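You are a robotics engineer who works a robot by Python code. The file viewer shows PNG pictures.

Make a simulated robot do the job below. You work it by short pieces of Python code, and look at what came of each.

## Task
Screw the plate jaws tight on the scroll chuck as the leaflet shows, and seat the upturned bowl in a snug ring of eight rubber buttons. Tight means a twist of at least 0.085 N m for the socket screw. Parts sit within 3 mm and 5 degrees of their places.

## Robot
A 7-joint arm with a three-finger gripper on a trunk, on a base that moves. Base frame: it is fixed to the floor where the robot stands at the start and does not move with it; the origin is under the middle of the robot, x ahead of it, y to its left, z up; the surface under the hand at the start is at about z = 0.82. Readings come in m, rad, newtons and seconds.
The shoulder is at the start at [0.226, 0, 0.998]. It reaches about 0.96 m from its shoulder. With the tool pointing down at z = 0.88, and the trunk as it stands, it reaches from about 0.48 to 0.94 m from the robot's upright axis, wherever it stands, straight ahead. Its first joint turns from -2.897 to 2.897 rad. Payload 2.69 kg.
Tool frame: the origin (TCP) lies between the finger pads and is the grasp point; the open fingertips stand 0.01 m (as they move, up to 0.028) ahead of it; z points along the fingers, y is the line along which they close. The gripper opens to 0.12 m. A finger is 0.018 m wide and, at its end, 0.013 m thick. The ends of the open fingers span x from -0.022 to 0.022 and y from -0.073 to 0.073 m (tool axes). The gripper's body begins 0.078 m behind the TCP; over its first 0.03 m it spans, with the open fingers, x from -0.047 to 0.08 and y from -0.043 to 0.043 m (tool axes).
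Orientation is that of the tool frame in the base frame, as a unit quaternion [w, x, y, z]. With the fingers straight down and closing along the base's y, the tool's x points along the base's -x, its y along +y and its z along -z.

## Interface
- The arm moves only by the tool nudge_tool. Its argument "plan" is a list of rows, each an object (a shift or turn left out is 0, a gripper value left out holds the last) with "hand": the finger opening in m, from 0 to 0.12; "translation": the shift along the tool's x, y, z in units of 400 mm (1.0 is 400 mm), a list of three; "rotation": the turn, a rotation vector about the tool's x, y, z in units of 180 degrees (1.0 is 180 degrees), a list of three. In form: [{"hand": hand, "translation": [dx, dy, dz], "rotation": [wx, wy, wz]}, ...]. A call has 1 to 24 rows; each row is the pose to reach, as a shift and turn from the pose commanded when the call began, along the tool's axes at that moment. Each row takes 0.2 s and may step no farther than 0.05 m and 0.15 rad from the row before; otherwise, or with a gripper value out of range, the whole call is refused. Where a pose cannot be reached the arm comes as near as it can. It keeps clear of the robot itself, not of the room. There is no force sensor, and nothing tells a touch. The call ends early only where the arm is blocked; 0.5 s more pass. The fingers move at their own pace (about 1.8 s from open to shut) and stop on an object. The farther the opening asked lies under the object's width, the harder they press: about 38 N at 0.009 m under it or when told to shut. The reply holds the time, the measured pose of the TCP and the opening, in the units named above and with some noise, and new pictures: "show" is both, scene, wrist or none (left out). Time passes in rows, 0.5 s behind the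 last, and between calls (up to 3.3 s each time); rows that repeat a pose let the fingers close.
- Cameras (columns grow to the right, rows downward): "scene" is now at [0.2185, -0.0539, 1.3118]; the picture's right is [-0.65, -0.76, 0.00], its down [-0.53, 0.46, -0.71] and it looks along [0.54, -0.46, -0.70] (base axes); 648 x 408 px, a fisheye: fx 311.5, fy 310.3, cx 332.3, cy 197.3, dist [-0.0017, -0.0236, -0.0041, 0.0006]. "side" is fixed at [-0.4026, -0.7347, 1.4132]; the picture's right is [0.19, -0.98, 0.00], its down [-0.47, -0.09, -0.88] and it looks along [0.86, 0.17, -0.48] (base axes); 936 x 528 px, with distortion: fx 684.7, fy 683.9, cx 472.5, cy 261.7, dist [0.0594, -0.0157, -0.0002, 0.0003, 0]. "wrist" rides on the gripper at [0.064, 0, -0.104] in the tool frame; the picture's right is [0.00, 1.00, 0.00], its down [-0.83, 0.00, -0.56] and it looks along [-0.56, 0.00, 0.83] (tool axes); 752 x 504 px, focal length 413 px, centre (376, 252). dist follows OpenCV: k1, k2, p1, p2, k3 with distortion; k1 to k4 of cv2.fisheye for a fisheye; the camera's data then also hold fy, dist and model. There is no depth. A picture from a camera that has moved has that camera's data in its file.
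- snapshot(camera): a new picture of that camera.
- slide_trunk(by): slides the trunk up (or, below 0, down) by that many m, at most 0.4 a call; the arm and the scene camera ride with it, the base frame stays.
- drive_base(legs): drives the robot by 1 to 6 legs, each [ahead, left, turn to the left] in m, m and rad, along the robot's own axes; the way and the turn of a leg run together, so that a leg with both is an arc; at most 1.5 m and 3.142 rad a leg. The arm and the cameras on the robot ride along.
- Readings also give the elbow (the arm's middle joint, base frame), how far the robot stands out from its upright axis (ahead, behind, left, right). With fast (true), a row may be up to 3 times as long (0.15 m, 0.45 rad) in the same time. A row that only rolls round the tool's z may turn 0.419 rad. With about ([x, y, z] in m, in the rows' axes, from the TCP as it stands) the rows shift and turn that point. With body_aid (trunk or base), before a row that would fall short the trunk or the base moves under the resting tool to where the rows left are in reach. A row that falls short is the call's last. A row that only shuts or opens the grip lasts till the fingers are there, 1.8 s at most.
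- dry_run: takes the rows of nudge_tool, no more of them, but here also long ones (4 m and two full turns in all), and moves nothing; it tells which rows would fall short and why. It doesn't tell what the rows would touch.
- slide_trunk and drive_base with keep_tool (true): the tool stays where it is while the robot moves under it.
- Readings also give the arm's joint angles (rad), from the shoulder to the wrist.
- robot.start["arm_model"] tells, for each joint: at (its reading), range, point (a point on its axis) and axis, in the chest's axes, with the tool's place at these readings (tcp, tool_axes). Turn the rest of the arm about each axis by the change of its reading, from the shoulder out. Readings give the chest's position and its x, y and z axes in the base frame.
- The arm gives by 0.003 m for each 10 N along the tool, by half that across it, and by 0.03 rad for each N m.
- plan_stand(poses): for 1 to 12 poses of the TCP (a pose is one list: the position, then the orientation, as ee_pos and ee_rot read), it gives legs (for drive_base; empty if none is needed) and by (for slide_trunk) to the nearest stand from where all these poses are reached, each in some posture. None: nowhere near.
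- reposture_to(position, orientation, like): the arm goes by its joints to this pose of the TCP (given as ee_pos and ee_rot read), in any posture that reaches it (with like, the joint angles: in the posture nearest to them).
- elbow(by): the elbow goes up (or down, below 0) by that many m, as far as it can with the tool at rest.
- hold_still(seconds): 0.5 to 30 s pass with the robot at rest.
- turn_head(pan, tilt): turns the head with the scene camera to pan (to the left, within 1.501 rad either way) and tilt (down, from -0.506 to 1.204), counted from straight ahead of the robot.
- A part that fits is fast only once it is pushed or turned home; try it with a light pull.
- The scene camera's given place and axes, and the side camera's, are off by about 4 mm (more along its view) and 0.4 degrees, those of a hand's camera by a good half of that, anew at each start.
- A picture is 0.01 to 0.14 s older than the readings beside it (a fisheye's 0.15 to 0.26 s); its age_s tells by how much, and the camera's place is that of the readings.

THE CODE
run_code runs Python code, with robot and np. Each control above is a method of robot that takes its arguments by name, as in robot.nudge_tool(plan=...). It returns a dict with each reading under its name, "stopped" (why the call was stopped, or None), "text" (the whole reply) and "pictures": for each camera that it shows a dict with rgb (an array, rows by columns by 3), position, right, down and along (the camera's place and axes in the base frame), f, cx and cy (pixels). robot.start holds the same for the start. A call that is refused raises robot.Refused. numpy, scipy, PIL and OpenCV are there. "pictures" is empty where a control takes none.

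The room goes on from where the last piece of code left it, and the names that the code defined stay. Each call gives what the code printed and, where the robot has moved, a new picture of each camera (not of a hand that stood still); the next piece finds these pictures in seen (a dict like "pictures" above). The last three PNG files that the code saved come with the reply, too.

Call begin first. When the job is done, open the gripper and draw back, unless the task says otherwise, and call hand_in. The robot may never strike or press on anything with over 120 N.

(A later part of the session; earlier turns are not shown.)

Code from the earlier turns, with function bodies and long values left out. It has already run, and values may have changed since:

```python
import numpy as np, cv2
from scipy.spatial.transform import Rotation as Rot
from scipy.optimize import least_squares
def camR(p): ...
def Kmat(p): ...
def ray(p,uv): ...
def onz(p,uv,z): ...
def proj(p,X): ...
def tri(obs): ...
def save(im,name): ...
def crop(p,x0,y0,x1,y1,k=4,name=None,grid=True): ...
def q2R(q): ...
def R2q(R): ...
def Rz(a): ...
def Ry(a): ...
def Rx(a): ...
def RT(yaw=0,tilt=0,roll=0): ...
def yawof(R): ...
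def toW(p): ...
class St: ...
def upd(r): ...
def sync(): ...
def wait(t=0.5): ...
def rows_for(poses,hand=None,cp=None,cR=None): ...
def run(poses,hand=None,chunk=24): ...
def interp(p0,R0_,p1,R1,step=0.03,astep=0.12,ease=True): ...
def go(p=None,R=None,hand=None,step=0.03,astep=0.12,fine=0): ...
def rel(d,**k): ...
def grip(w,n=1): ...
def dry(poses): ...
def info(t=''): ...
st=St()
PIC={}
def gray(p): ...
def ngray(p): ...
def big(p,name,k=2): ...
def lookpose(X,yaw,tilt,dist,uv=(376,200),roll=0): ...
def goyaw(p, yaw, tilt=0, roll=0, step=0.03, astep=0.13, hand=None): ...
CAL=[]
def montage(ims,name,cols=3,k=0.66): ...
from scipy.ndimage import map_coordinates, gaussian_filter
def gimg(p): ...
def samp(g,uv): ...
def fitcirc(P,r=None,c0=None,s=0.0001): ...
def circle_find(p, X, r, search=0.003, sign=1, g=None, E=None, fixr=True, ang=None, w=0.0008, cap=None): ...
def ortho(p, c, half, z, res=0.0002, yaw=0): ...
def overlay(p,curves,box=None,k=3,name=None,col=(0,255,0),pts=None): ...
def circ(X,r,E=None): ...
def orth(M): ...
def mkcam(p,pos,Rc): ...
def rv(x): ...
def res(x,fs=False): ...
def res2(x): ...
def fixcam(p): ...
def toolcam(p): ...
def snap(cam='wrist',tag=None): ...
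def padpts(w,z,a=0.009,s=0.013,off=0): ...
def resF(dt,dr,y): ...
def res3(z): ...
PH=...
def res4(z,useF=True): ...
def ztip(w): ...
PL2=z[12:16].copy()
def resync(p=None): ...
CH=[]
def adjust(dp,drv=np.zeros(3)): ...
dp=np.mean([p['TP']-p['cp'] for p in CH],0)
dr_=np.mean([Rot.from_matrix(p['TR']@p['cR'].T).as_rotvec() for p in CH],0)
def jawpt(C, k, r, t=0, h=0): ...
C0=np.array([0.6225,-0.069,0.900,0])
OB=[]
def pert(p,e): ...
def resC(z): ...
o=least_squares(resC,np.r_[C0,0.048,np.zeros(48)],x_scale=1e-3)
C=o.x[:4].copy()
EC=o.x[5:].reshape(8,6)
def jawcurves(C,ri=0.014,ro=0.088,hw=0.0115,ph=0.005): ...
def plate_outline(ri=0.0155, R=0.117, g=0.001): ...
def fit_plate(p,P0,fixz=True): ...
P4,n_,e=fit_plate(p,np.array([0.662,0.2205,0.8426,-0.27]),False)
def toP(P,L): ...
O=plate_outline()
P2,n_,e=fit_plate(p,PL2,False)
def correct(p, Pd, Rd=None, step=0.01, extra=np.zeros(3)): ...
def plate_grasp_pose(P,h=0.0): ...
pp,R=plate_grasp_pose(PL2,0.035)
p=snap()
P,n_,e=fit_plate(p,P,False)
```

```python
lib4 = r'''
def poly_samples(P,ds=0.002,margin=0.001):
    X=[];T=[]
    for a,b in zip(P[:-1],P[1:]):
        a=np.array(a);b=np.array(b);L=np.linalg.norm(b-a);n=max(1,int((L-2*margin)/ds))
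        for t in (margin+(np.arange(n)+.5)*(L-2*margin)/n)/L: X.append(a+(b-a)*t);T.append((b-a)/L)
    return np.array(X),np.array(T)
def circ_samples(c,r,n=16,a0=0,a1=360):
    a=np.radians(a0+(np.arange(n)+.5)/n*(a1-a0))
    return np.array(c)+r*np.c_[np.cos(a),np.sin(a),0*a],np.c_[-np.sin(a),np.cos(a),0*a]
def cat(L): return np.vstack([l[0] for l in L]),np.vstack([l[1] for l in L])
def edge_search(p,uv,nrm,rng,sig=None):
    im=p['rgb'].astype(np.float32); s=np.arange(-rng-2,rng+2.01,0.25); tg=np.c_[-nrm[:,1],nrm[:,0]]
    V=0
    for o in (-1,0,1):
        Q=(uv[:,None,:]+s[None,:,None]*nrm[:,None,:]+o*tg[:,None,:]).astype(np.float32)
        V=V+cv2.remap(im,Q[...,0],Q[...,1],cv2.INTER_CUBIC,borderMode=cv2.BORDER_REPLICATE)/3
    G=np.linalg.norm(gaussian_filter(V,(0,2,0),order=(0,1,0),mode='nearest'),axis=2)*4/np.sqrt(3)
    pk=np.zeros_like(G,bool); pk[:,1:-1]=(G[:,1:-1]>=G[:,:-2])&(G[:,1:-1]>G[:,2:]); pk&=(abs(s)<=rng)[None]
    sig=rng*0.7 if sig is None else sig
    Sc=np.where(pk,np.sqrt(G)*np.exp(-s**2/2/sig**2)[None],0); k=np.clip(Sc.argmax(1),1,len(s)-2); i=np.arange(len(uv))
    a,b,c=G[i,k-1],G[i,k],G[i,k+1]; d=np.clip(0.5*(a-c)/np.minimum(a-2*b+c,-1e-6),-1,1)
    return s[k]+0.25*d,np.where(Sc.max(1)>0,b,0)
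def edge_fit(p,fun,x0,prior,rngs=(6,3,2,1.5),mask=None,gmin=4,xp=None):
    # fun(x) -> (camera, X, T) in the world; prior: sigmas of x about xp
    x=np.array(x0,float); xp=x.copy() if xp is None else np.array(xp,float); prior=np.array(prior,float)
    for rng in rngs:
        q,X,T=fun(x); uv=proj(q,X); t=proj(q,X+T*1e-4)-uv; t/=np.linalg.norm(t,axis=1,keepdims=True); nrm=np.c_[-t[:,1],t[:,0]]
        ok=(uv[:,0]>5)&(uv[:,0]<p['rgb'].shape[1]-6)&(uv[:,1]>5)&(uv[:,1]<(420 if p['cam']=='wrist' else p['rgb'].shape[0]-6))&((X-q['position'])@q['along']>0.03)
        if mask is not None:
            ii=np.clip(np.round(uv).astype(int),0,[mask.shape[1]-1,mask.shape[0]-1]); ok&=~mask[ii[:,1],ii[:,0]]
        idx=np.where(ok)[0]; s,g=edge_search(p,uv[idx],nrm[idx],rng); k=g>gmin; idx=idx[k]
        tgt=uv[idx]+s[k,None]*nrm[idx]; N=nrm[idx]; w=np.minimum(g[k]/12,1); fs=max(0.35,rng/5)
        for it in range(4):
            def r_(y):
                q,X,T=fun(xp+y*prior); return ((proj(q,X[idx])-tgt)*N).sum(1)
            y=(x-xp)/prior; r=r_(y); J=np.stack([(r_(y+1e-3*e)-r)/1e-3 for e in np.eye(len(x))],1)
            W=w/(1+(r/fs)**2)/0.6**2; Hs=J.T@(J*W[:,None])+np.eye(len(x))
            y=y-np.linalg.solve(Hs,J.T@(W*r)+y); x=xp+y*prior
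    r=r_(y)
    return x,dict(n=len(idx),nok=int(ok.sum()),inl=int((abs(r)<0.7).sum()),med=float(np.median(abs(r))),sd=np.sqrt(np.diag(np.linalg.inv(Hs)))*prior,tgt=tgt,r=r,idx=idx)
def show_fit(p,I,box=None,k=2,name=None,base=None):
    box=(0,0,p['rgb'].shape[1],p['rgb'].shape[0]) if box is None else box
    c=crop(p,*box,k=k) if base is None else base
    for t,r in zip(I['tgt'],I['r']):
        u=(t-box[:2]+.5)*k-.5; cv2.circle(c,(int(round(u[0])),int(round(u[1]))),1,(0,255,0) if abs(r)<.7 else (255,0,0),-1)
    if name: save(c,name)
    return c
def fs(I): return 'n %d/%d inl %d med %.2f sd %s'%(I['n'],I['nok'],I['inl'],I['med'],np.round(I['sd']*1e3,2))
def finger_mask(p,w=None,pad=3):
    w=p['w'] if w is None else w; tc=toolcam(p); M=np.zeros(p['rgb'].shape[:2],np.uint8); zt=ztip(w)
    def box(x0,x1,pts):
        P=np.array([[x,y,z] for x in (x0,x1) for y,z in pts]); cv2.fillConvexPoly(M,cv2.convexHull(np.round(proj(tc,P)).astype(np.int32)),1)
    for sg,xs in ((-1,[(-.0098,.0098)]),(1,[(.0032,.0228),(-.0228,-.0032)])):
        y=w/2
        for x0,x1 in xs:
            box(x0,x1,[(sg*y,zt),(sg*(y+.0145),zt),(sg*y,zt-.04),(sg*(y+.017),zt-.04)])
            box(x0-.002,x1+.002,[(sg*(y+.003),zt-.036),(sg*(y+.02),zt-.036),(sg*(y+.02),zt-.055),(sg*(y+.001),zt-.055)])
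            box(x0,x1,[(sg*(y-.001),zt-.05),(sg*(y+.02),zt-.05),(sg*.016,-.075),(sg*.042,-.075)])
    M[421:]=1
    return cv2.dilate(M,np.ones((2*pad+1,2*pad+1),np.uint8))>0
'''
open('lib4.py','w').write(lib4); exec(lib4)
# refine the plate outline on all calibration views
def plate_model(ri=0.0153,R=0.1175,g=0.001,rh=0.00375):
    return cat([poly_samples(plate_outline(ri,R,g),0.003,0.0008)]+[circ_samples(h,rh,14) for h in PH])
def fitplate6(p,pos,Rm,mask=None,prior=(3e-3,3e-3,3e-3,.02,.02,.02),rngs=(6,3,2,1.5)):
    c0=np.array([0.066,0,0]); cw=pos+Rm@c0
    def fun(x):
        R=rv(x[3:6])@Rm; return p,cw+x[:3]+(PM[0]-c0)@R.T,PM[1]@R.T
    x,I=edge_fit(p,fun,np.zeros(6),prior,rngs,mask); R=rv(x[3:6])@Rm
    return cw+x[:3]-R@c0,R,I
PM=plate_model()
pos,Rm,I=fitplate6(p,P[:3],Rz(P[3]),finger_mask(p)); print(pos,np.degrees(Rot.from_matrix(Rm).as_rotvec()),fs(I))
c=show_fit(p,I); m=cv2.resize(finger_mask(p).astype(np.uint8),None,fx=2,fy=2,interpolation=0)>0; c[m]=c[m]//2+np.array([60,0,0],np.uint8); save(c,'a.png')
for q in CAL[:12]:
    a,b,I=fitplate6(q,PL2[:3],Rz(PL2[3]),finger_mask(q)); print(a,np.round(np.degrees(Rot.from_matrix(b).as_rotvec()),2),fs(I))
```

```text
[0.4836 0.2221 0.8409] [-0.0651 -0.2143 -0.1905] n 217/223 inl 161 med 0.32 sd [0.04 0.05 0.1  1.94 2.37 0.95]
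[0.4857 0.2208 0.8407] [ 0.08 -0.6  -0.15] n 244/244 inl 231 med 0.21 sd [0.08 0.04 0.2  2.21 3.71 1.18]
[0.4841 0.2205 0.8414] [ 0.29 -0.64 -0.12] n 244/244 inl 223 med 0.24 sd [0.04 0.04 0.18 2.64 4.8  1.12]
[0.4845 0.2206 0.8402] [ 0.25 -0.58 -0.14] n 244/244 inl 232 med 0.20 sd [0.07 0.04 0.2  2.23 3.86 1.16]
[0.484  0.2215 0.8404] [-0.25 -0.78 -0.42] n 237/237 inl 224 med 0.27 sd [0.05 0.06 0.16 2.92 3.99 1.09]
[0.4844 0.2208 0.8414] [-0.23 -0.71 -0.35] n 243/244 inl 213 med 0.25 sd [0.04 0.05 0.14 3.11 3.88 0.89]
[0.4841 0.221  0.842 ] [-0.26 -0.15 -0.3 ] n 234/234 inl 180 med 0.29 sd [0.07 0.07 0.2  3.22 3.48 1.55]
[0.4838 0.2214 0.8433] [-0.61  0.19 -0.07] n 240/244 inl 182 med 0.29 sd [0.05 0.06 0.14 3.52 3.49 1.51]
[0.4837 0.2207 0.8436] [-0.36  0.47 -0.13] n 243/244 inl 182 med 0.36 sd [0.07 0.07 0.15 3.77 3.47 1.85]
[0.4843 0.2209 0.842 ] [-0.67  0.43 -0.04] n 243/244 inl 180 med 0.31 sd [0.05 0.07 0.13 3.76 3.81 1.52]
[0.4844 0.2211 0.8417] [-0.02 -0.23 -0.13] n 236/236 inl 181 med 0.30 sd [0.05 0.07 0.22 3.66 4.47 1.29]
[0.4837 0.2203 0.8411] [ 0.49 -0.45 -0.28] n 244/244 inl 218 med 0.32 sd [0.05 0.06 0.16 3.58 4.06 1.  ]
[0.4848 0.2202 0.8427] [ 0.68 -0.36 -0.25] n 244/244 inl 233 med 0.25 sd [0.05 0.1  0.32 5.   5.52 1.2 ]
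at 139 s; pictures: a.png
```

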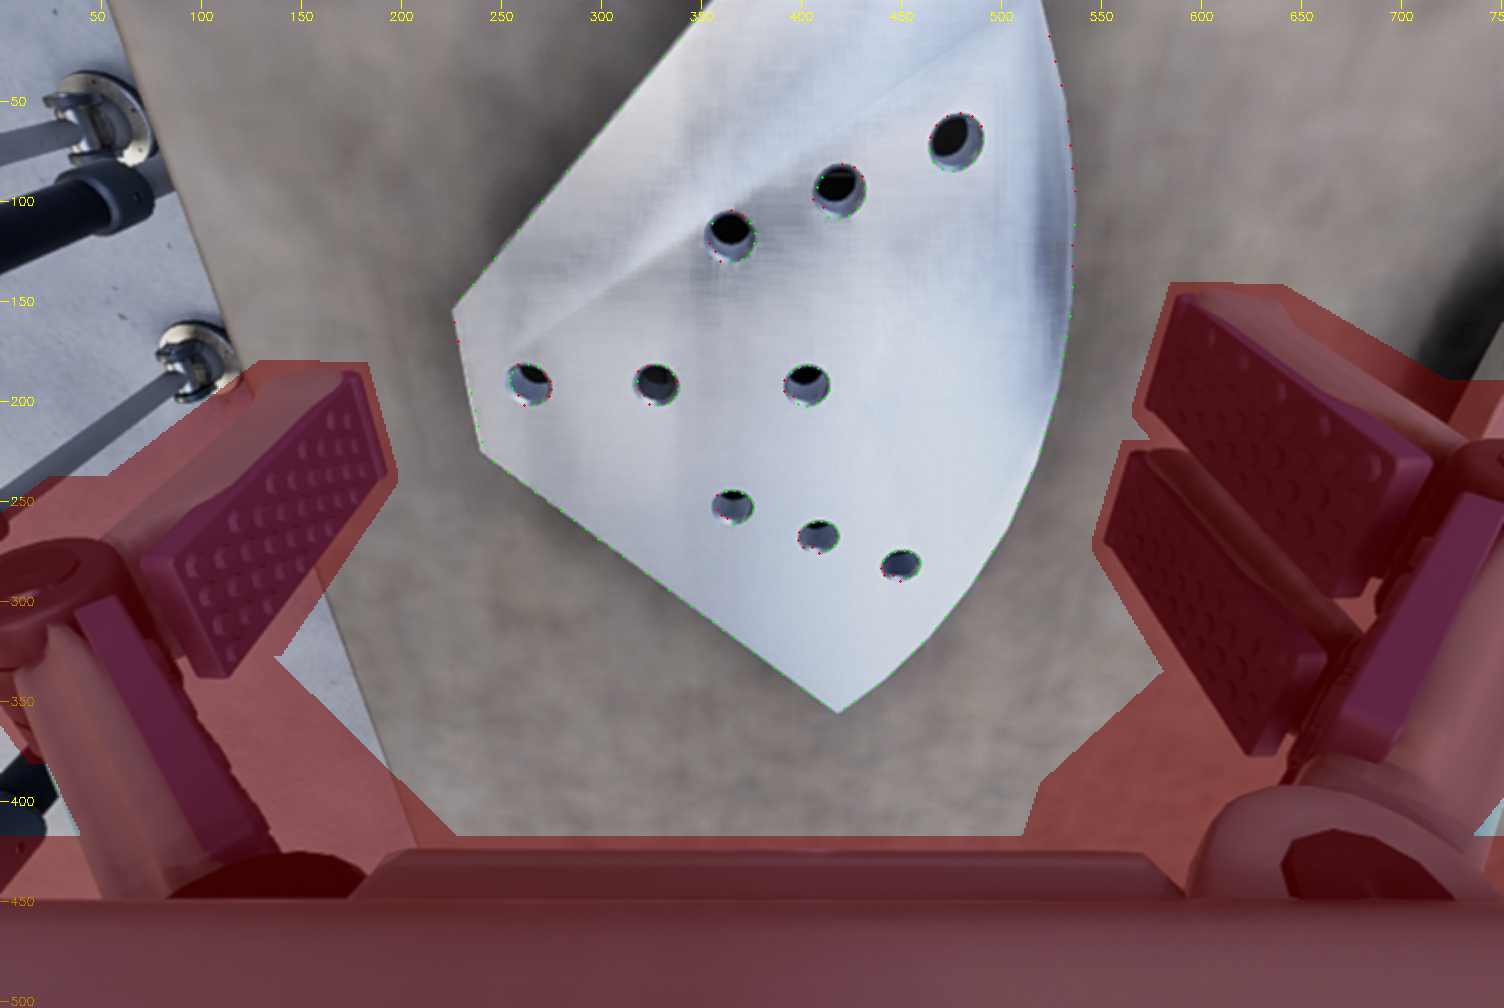

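```python
def plate_model2(ri,R,g,rh):
    O=plate_outline(ri,R,g); O0=plate_outline(); L=[]
    for j in range(len(O)-1):
        n=max(1,int(np.linalg.norm(O0[j+1]-O0[j])/0.003)); t=(np.arange(n)+.7)/(n+.4); d=O[j+1]-O[j]
        L.append((O[j]+t[:,None]*d,np.tile(d/np.linalg.norm(d),(n,1))))
    return cat(L+[circ_samples(h,rh,14) for h in PH])
for q in [CAL[i] for i in (0,1,2,3,4,10)]+[p]:
    def fun(x):
        X,T_=plate_model2(*x[6:]); R=rv(x[3:6])@Rz(PL2[3]); return q,x[:3]+X@R.T,T_@R.T
    x,I=edge_fit(q,fun,np.r_[PL2[:3],0,0,0,0.0153,0.1175,0.001,0.00375],[3e-3]*3+[1e-3,1e-3,.02]+[1e-3]*4,mask=finger_mask(q))
    print(x[:3],np.round(np.degrees(x[3:6]),2),np.round(x[6:]*1e3,2),fs(I))
```

```text
[0.4851 0.2208 0.8425] [0.01 0.01 0.08] [ 15.24 117.55   1.37   3.74] n 259/259 inl 253 med 0.12 sd [0.12 0.07 0.27 0.88 0.98 0.86 0.12 0.11 0.07 0.03]
[0.4838 0.2207 0.8431] [0.03 0.01 0.05] [ 15.3  117.53   1.45   3.75] n 258/259 inl 251 med 0.11 sd [0.07 0.07 0.24 0.91 0.99 0.79 0.12 0.09 0.07 0.03]
[0.484  0.2208 0.8419] [0.03 0.   0.02] [ 15.13 117.53   1.32   3.74] n 259/259 inl 255 med 0.12 sd [0.12 0.07 0.27 0.88 0.98 0.89 0.12 0.1  0.08 0.03]
[0.4838 0.2212 0.8422] [-0.   -0.01 -0.07] [ 15.37 117.6    1.44   3.73] n 251/251 inl 244 med 0.12 sd [0.06 0.09 0.26 0.93 0.97 0.82 0.12 0.09 0.07 0.03]
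[0.4843 0.2207 0.8428] [-0.   -0.01 -0.1 ] [ 15.34 117.6    1.35   3.69] n 258/259 inl 241 med 0.20 sd [0.05 0.1  0.26 0.94 0.97 0.75 0.14 0.09 0.09 0.04]
[0.4835 0.2205 0.8422] [0.02 0.01 0.01] [ 15.39 117.65   1.48   3.74] n 257/259 inl 245 med 0.13 sd [0.04 0.1  0.26 0.94 0.97 0.74 0.14 0.09 0.08 0.03]
[0.4833 0.2227 0.8422] [ 0.04  0.   -0.02] [ 15.44 117.57   1.63   3.93] n 235/236 inl 227 med 0.16 sd [0.03 0.08 0.13 0.84 0.92 0.71 0.1  0.08 0.06 0.02]
at 139 s; pictures: none, as the robot has not moved
```

```python
PM=plate_model2(0.0153,0.1176,0.00145,0.0038); OUT=plate_outline(0.0153,0.1176,0.00145)
def plate_on_table(p,P):
    pos,Rm,I=fitplate6(p,P[:3],Rz(P[3]),finger_mask(p),(3e-3,3e-3,3e-3,1e-3,1e-3,.02),(8,4,2,1.5))
    return np.r_[pos,np.degrees(np.arctan2(Rm[1,0],Rm[0,0]))],I
P,I=plate_on_table(p,P);print(P,fs(I))
print(correct(p,*plate_grasp_pose(P),step=0.005));wait()
p=snap();P,I=plate_on_table(p,P);print(P,fs(I),(plate_grasp_pose(P)[0]-p['TP'])*1e3)
grip(0.108);print(st.w);grip(0.092,3);wait();print(st.w)
p=snap();P,I=plate_on_table(p,P);print(P,fs(I),(plate_grasp_pose(P)[0]-p['TP'])*1e3); info()
big(p,'a.png')
```

```text
[ 0.4834  0.2227  0.842  -0.3171] n 236/236 inl 194 med 0.24 sd [0.03 0.04 0.07 0.85 0.89 0.79]
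(array([  1.21,   0.41, -12.45]), array([-0.01, -0.17,  0.2 ]))
[ 0.4838  0.2211  0.843  -0.348 ] n 235/237 inl 186 med 0.25 sd [0.02 0.03 0.05 0.8  0.87 0.73] [0.8654 0.5904 0.3076]
0.108
0.1024
[ 0.4839  0.2223  0.8425 -0.1952] n 212/213 inl 173 med 0.21 sd [0.03 0.04 0.06 0.82 0.88 0.74] [0.2869 0.6256 0.138 ]
 p [0.5516 0.2207 0.854 ] err(mm) [ 1.37  0.05 -0.69] yaw -90.01 z [ 0.008   0.0027 -1.    ] rerr [ 0.19 -0.17 -0.08] w 0.1024 q [-1.698  1.803  1.433  2.159  1.306  1.548 -2.037]
at 143 s; pictures: scene, wrist, side, a.png
```

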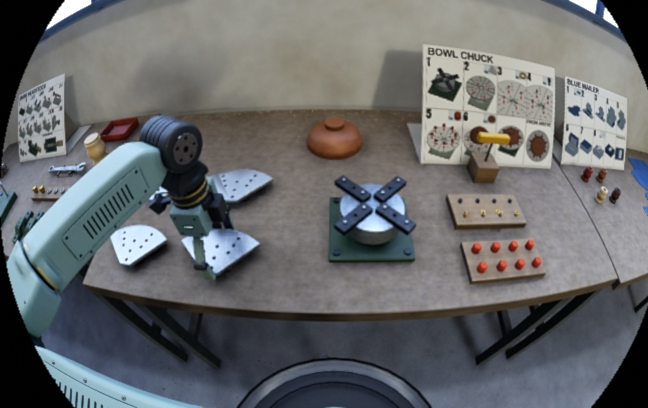

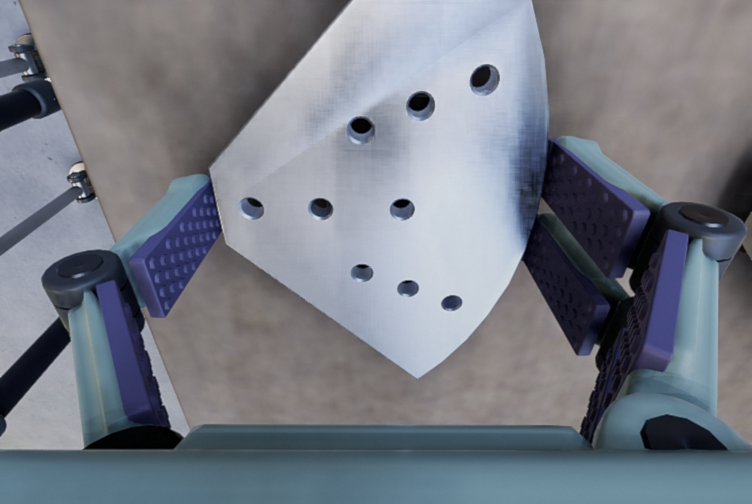

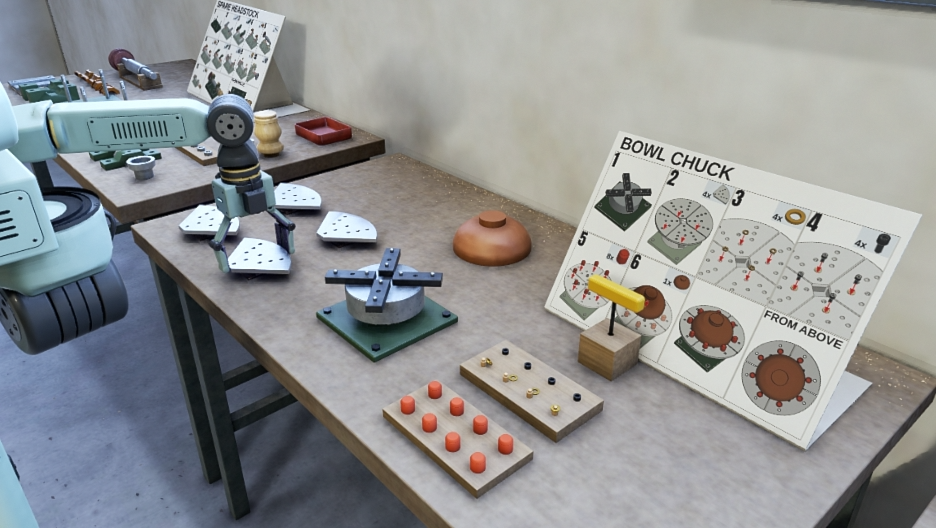

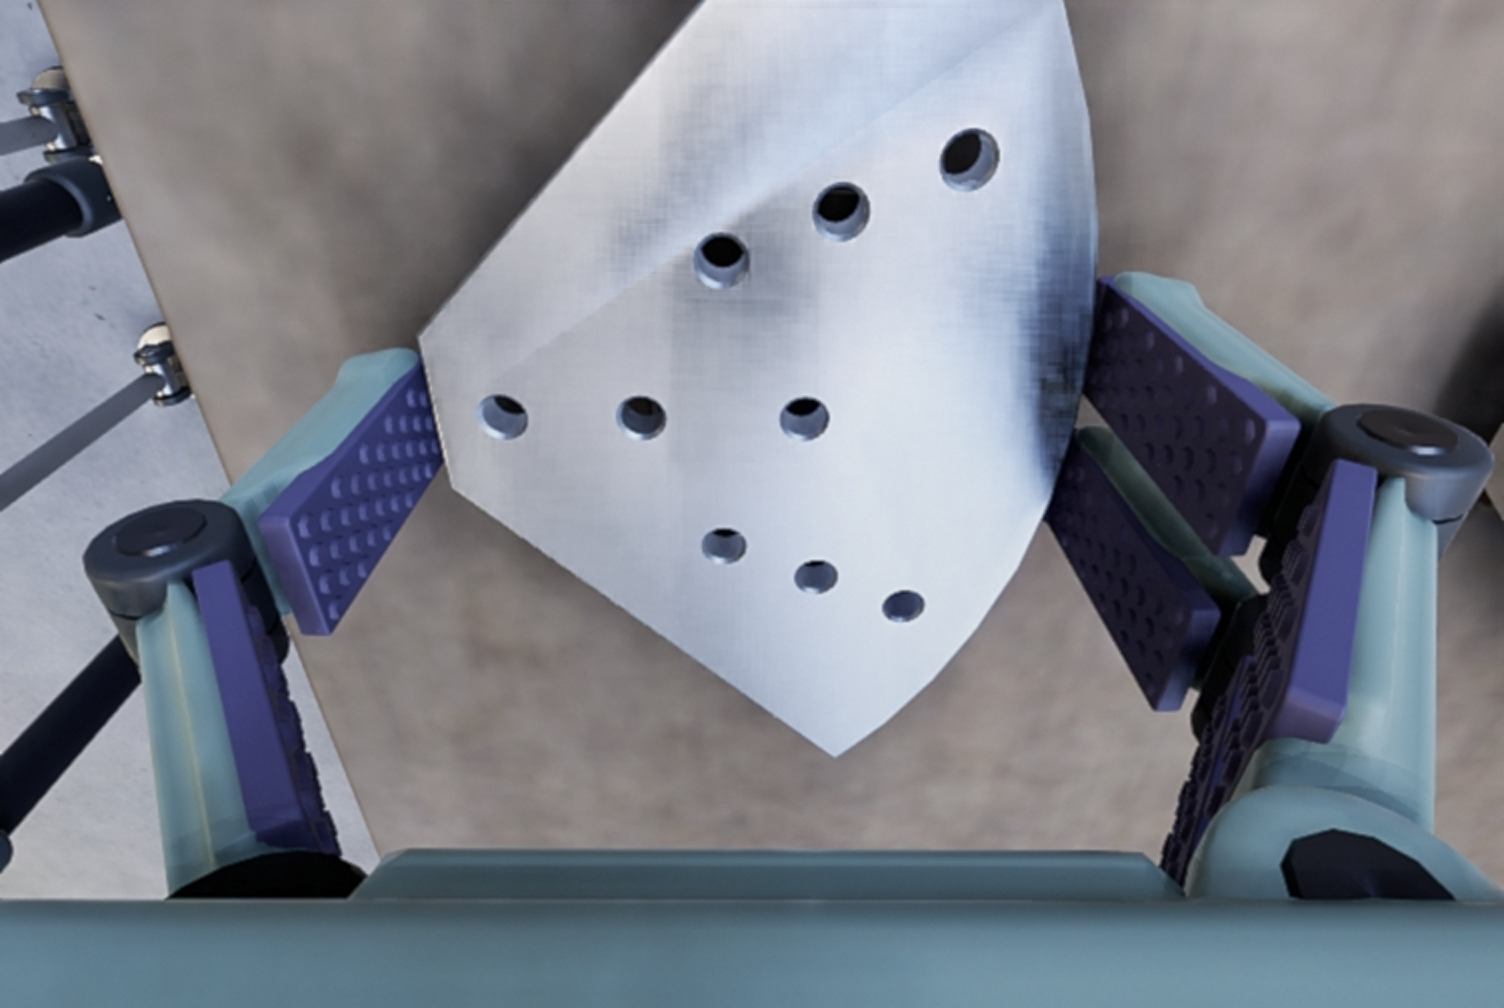

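```python
def inhand(p,prev=None):
    tc=toolcam(p)
    if prev is None: Rm=RT(-90).T; pos=-Rm@np.array([0.0664,0,0.0118])
    else: pos,Rm=prev
    pos,Rm,I=fitplate6(tc,pos,Rm,finger_mask(p),rngs=(8,4,2,1.5))
    print('inhand',np.round((pos+Rm@[0.0664,0,0])*1e3,2),np.round(np.degrees(Rot.from_matrix(Rm@RT(-90)).as_rotvec()),2),fs(I))
    return pos,Rm
IH=inhand(p)
rel([0,0,0.012],step=0.004);wait();p=snap();IH=inhand(p,IH);print(st.w)
rel([0,0,0.09],step=0.015);wait();p=snap();IH=inhand(p,IH);print(st.w)
crop(snap('side'),160,120,420,300,5,'a.png')
```

```text
inhand [ 0.57  0.17 11.61] [0.28 0.23 0.2 ] n 212/213 inl 178 med 0.21 sd [0.04 0.03 0.07 1.95 1.47 0.76]
inhand [ 0.57  0.19 11.66] [0.34 0.2  0.21] n 209/213 inl 173 med 0.19 sd [0.04 0.03 0.07 1.95 1.48 0.76]
0.1024
inhand [ 0.61  0.24 11.84] [ 0.33 -0.12  0.3 ] n 210/213 inl 170 med 0.22 sd [0.04 0.03 0.07 2.05 1.5  0.76]
0.1024
at 147 s; pictures: scene, wrist, side, a.png
```

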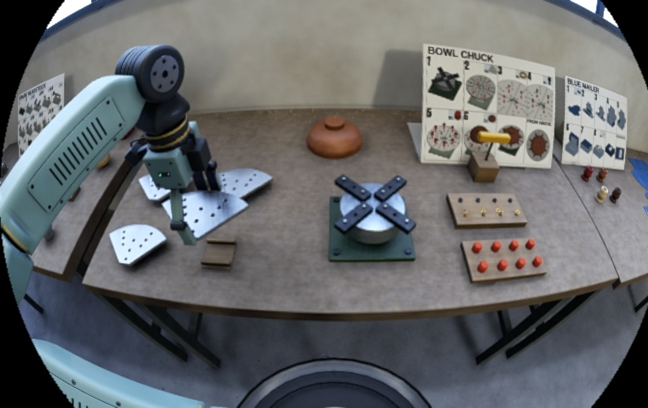

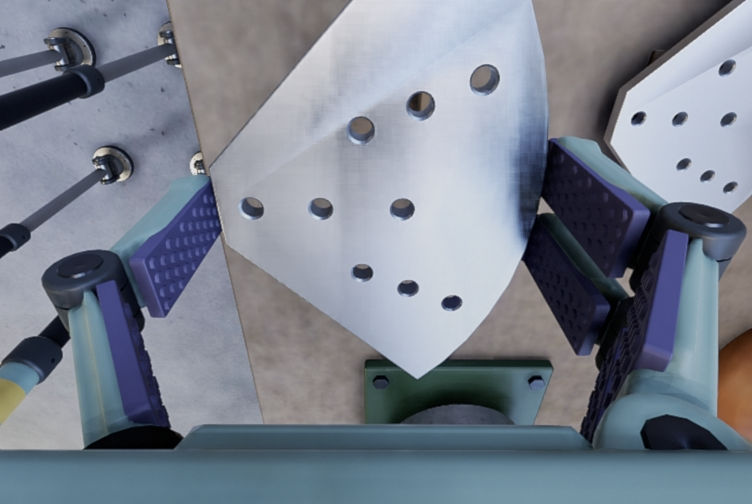

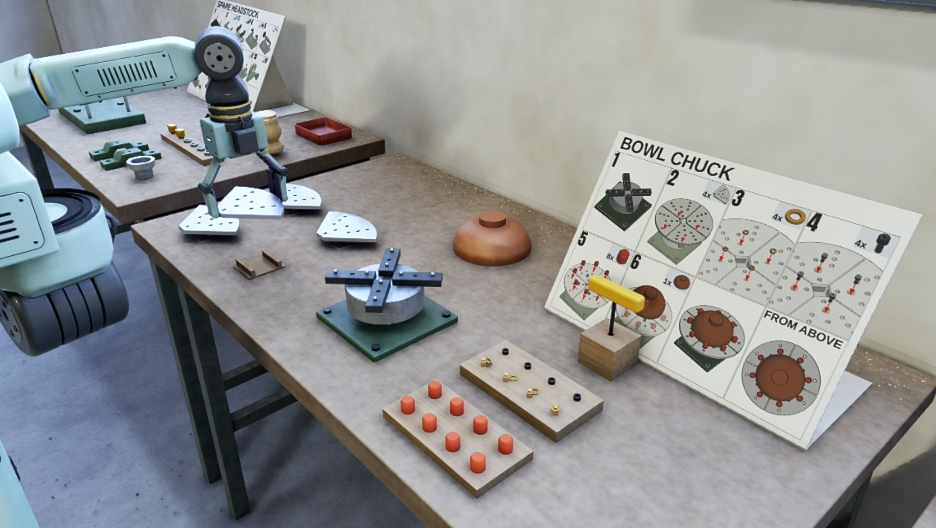

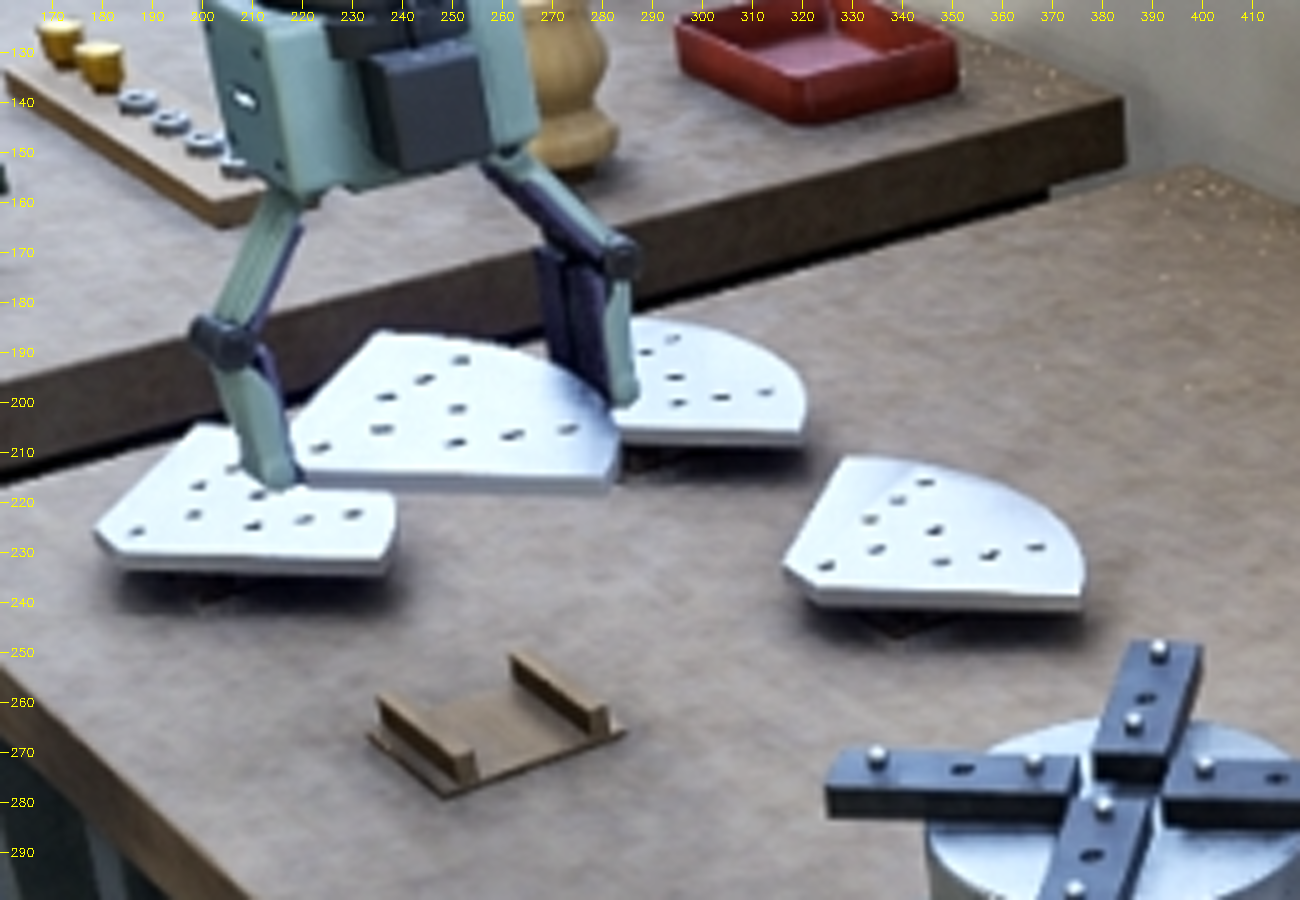

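```python
def jaw_model(ri=0.014,ro=0.088,hw=0.0115,ks=range(4),holes=True):
    L=[]
    for k in ks:
        c=np.array([(ri,-hw,0),(ro,-hw,0),(ro,hw,0),(ri,hw,0),(ri,-hw,0)]);M=[]
        for j,n in enumerate((30,9,30,9)):
            t=(np.arange(n)+.8)/(n+.6); d=c[j+1]-c[j]; M.append((c[j]+t[:,None]*d,np.tile(d/np.linalg.norm(d),(n,1))))
        if holes: M.append(circ_samples([0.048,0,0],0.0031,10))
        X,T_=cat(M); R=Rz(45+90*k); L.append((X@R.T,T_@R.T))
    return cat(L)
RES=[]
for q in CH+[PIC['c1']]:
    def fun(x):
        X,T_=jaw_model(*x[6:]); R=rv(x[3:6]); return q,x[:3]+X@R.T,T_@R.T
    x,I=edge_fit(q,fun,np.r_[C[:3],0,0,np.radians(C[3]),0.014,0.088,0.0115],[1e-3]*3+[1e-3,1e-3,.01]+[3e-4,1e-5,3e-4],mask=finger_mask(q),rngs=(4,2,1.5))
    RES.append(x);print(x[:3],np.round(np.degrees(x[3:6]),2),np.round(x[6:]*1e3,2),fs(I))
print(np.mean(RES,0),np.std(RES,0))
goyaw([0.56,0.15,0.98],255,0,step=0.02)
def plate_target(Cc,k,h,IH,th=0.007):
    Rp=Rz(Cc[3]+45+90*k); pp=np.array(Cc[:3])+[0,0,th+h]
    R=Rp@IH[1].T; return pp-R@IH[0],R
pp,R=plate_target(C,3,0.05,IH); goyaw(pp+[0,0,0.01],225,0,step=0.02)
pp,R=plate_target(C,3,0.018,IH); go(pp,R,step=0.01); wait(); p=snap(); info(); IH=inhand(p,IH); big(p,'a.png')
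```

```text
[ 0.6217 -0.0693  0.8989] [-0.03 -0.02 -0.43] [14.27 88.   11.84] n 329/330 inl 306 med 0.23 sd [0.05 0.05 0.14 0.86 0.87 0.5  0.07 0.01 0.03]
[ 0.6236 -0.0689  0.9   ] [-0.01  0.01 -0.3 ] [14.13 88.   11.71] n 340/352 inl 289 med 0.26 sd [0.04 0.03 0.12 0.89 0.86 0.43 0.07 0.01 0.02]
[ 0.6234 -0.0699  0.901 ] [ 0.03  0.   -0.28] [14.11 88.   11.87] n 330/335 inl 294 med 0.15 sd [0.05 0.05 0.13 0.85 0.85 0.47 0.07 0.01 0.02]
[ 0.6226 -0.0692  0.9   ] [ 0.08 -0.02 -0.18] [14.14 88.   11.83] n 343/352 inl 316 med 0.21 sd [0.03 0.07 0.09 0.71 0.86 0.56 0.07 0.01 0.03]
[ 0.6216 -0.0687  0.9001] [ 0.02 -0.01 -0.23] [14.35 88.   11.88] n 333/333 inl 297 med 0.24 sd [0.05 0.06 0.14 0.87 0.87 0.51 0.07 0.01 0.03]
[ 0.6229 -0.0691  0.8998] [ 0.    0.04 -0.34] [14.3 88.  11.6] n 352/352 inl 327 med 0.15 sd [0.03 0.02 0.11 0.89 0.88 0.39 0.05 0.01 0.02]
[ 0.6228 -0.0693  0.9008] [ 0.01 -0.03 -0.14] [14.45 88.   11.78] n 331/331 inl 299 med 0.27 sd [0.05 0.05 0.14 0.87 0.88 0.53 0.06 0.01 0.03]
[ 0.6231 -0.0695  0.8988] [-0.    0.1  -0.23] [14.17 88.   11.71] n 352/352 inl 341 med 0.16 sd [0.08 0.03 0.08 0.83 0.64 0.64 0.07 0.01 0.03]
[ 0.6243 -0.0699  0.8999] [ 0.02  0.04 -0.31] [14.25 88.   11.62] n 352/352 inl 325 med 0.17 sd [0.04 0.02 0.1  0.9  0.85 0.4  0.05 0.01 0.02]
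[ 0.6229 -0.0693  0.8999  0.0002  0.0002 -0.0048  0.0142  0.088   0.0118] [0.0008 0.0004 0.0007 0.0005 0.0007 0.0014 0.0001 0.     0.0001]
 p [ 0.6706 -0.1167  0.9374] err(mm) [ 1.69 -0.02  0.66] yaw -134.96 z [ 0.0058  0.0024 -1.    ] rerr [ 0.29 -0.02  0.02] w 0.1024 q [-0.719  1.915  1.365  1.847  1.189  1.663 -1.958]
inhand [ 0.65  0.32 11.69] [ 0.78 -0.15  0.38] n 203/213 inl 151 med 0.33 sd [0.04 0.04 0.07 2.33 1.66 0.85]
at 154 s; pictures: scene, wrist, side, a.png
```

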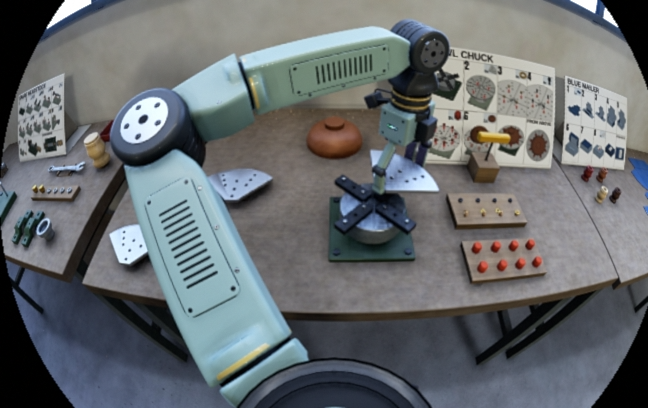

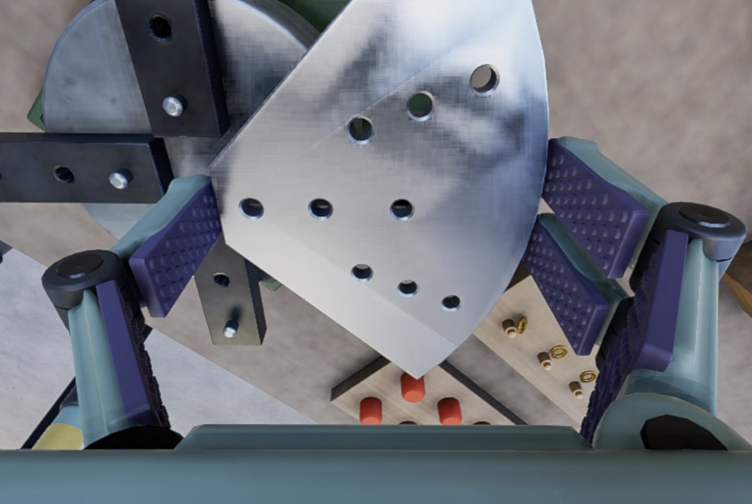

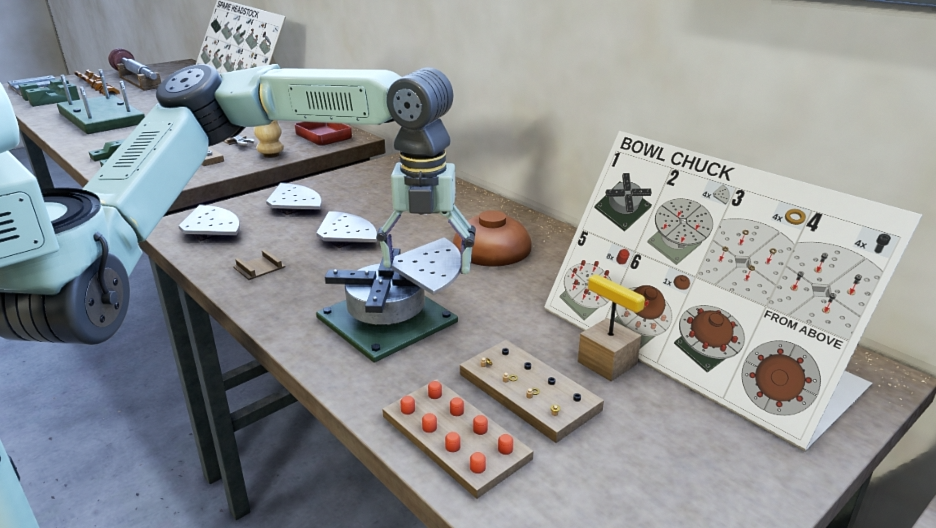

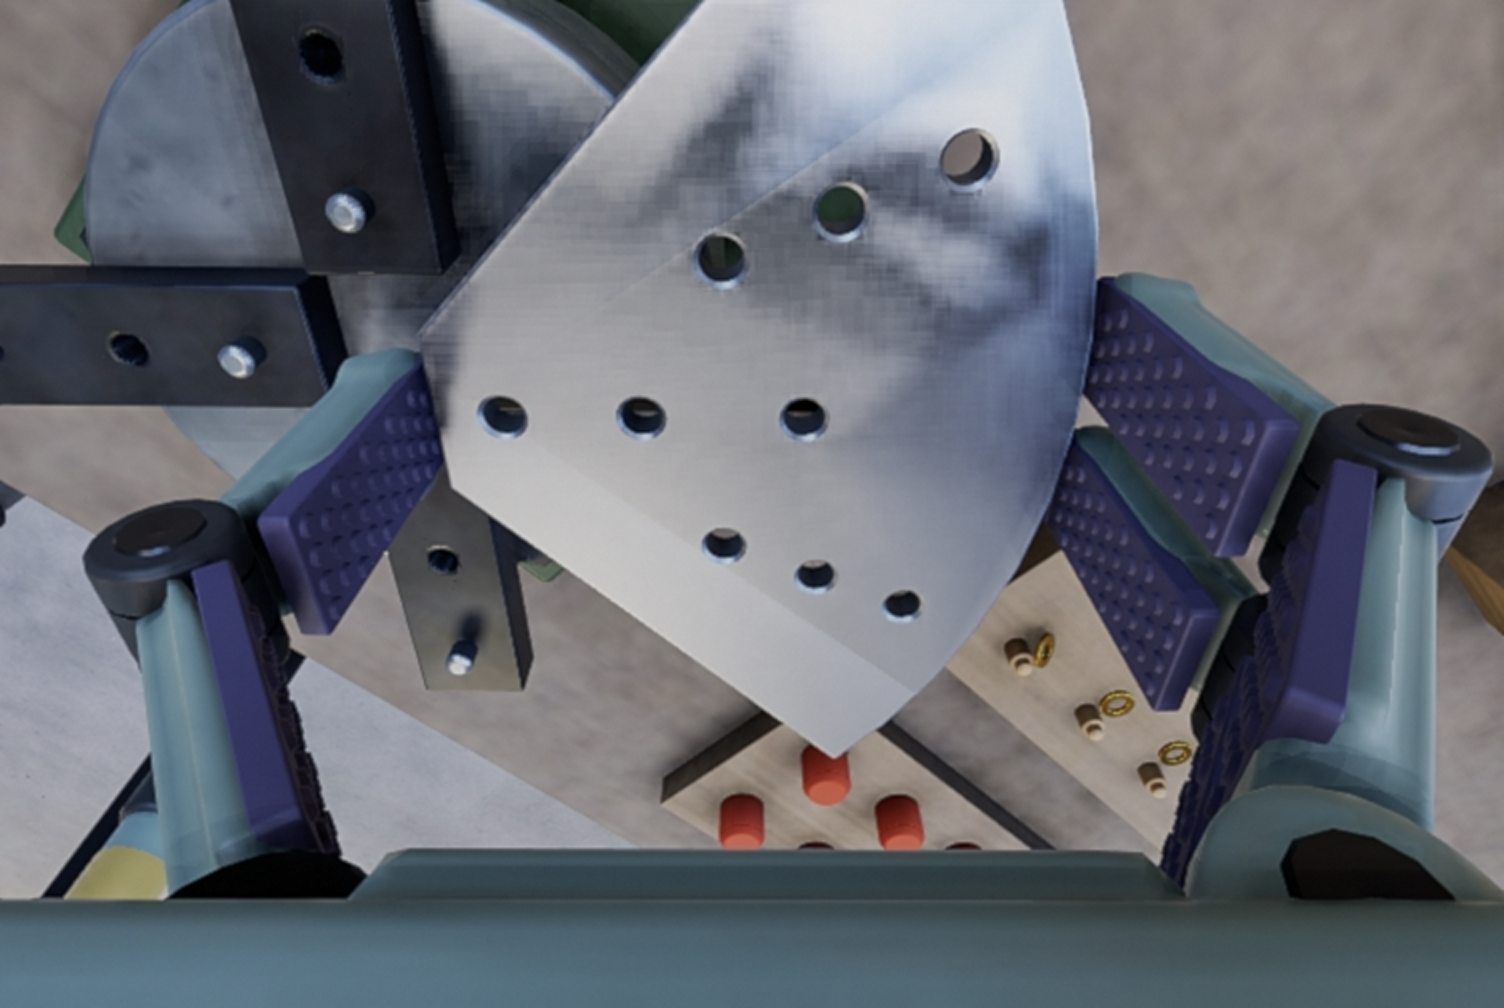

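```python
C=np.array([0.6229,-0.0693,0.8999,-0.28])
JM=jaw_model(0.0142,0.088,0.0118)
def plate_mask(p,pos,Rm,pad=3,th=0.007):
    M=np.zeros(p['rgb'].shape[:2],np.uint8)
    O=np.vstack([OUT,OUT-[0,0,th]]); X=pos+O@Rm.T; X=X[(X-p['position'])@p['along']>0.02]
    cv2.fillConvexPoly(M,cv2.convexHull(np.round(proj(p,X)).astype(np.int32)),1)
    return cv2.dilate(M,np.ones((2*pad+1,2*pad+1),np.uint8))>0
PLACED={}  # k -> (pos, R) in the chuck frame
def fit_chuck(p,mask=None,rngs=(6,3,2,1.5),C0=None):
    C0=C if C0 is None else C0
    mask=finger_mask(p) if mask is None else mask|finger_mask(p)
    Xs=[];Ts=[];Rc=Rz(C0[3])
    pm=np.zeros_like(mask)
    for k,(a,b) in PLACED.items():
        Xs.append(a+PM[0]@b.T);Ts.append(PM[1]@b.T); pm|=plate_mask(p,C0[:3]+Rc@a,Rc@b,5)
    if len(PLACED)<4:
        X,T_=jaw_model(0.0142,0.088,0.0118,[k for k in range(4) if k not in PLACED])
        uv=np.clip(np.round(proj(p,C0[:3]+X@Rc.T)).astype(int),0,[751,503]); v=~pm[uv[:,1],uv[:,0]]
        Xs.append(X[v]);Ts.append(T_[v])
    X=np.vstack(Xs);T_=np.vstack(Ts)
    def fun(x):
        R=rv(x[3:6]); return p,x[:3]+X@R.T,T_@R.T
    x,I=edge_fit(p,fun,np.r_[C0[:3],0,0,np.radians(C0[3])],[1e-3]*3+[7e-4,7e-4,1e-3],mask=mask,rngs=rngs)
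    return np.r_[x[:3],np.degrees(x[5])],I
def place_err(p,k,h,IH):
    Cc,I=fit_chuck(p,plate_mask(toolcam(p),*IH)); pp,R=plate_target(Cc,k,h,IH)
    print('chuck',Cc,fs(I)); print('   need',np.round((pp-p['TP'])*1e3,2),np.round(np.degrees(Rot.from_matrix(R@p['TR'].T).as_rotvec()),2))
    return pp,R,I
Rm=rv(np.radians([0.35,-0.12,0.3]))@RT(-90).T; IH=(np.array([0.61,0.25,11.75])*1e-3-Rm@[0.0664,0,0],Rm)
pp,R,I=place_err(p,3,0.008,IH); show_fit(p,I,name='a.png')
correct(p,pp,R,step=0.004); wait(); p=snap(); pp,R,I=place_err(p,3,0.008,IH); show_fit(p,I,name='b.png')
```

```text
chuck [ 0.6223 -0.0698  0.9006 -0.4105] n 159/159 inl 119 med 0.32 sd [0.11 0.04 0.17 0.66 0.68 0.62]
   need [ 0.01  0.46 -9.98] [-0.15  0.02 -0.06]
chuck [ 0.6218 -0.0711  0.9004 -0.3864] n 143/151 inl 104 med 0.35 sd [0.12 0.04 0.17 0.66 0.68 0.63]
   need [ 0.4  -0.01  1.27] [ 0.22 -0.18 -0.19]
at 156 s; pictures: scene, wrist, side, a.png, b.png
```

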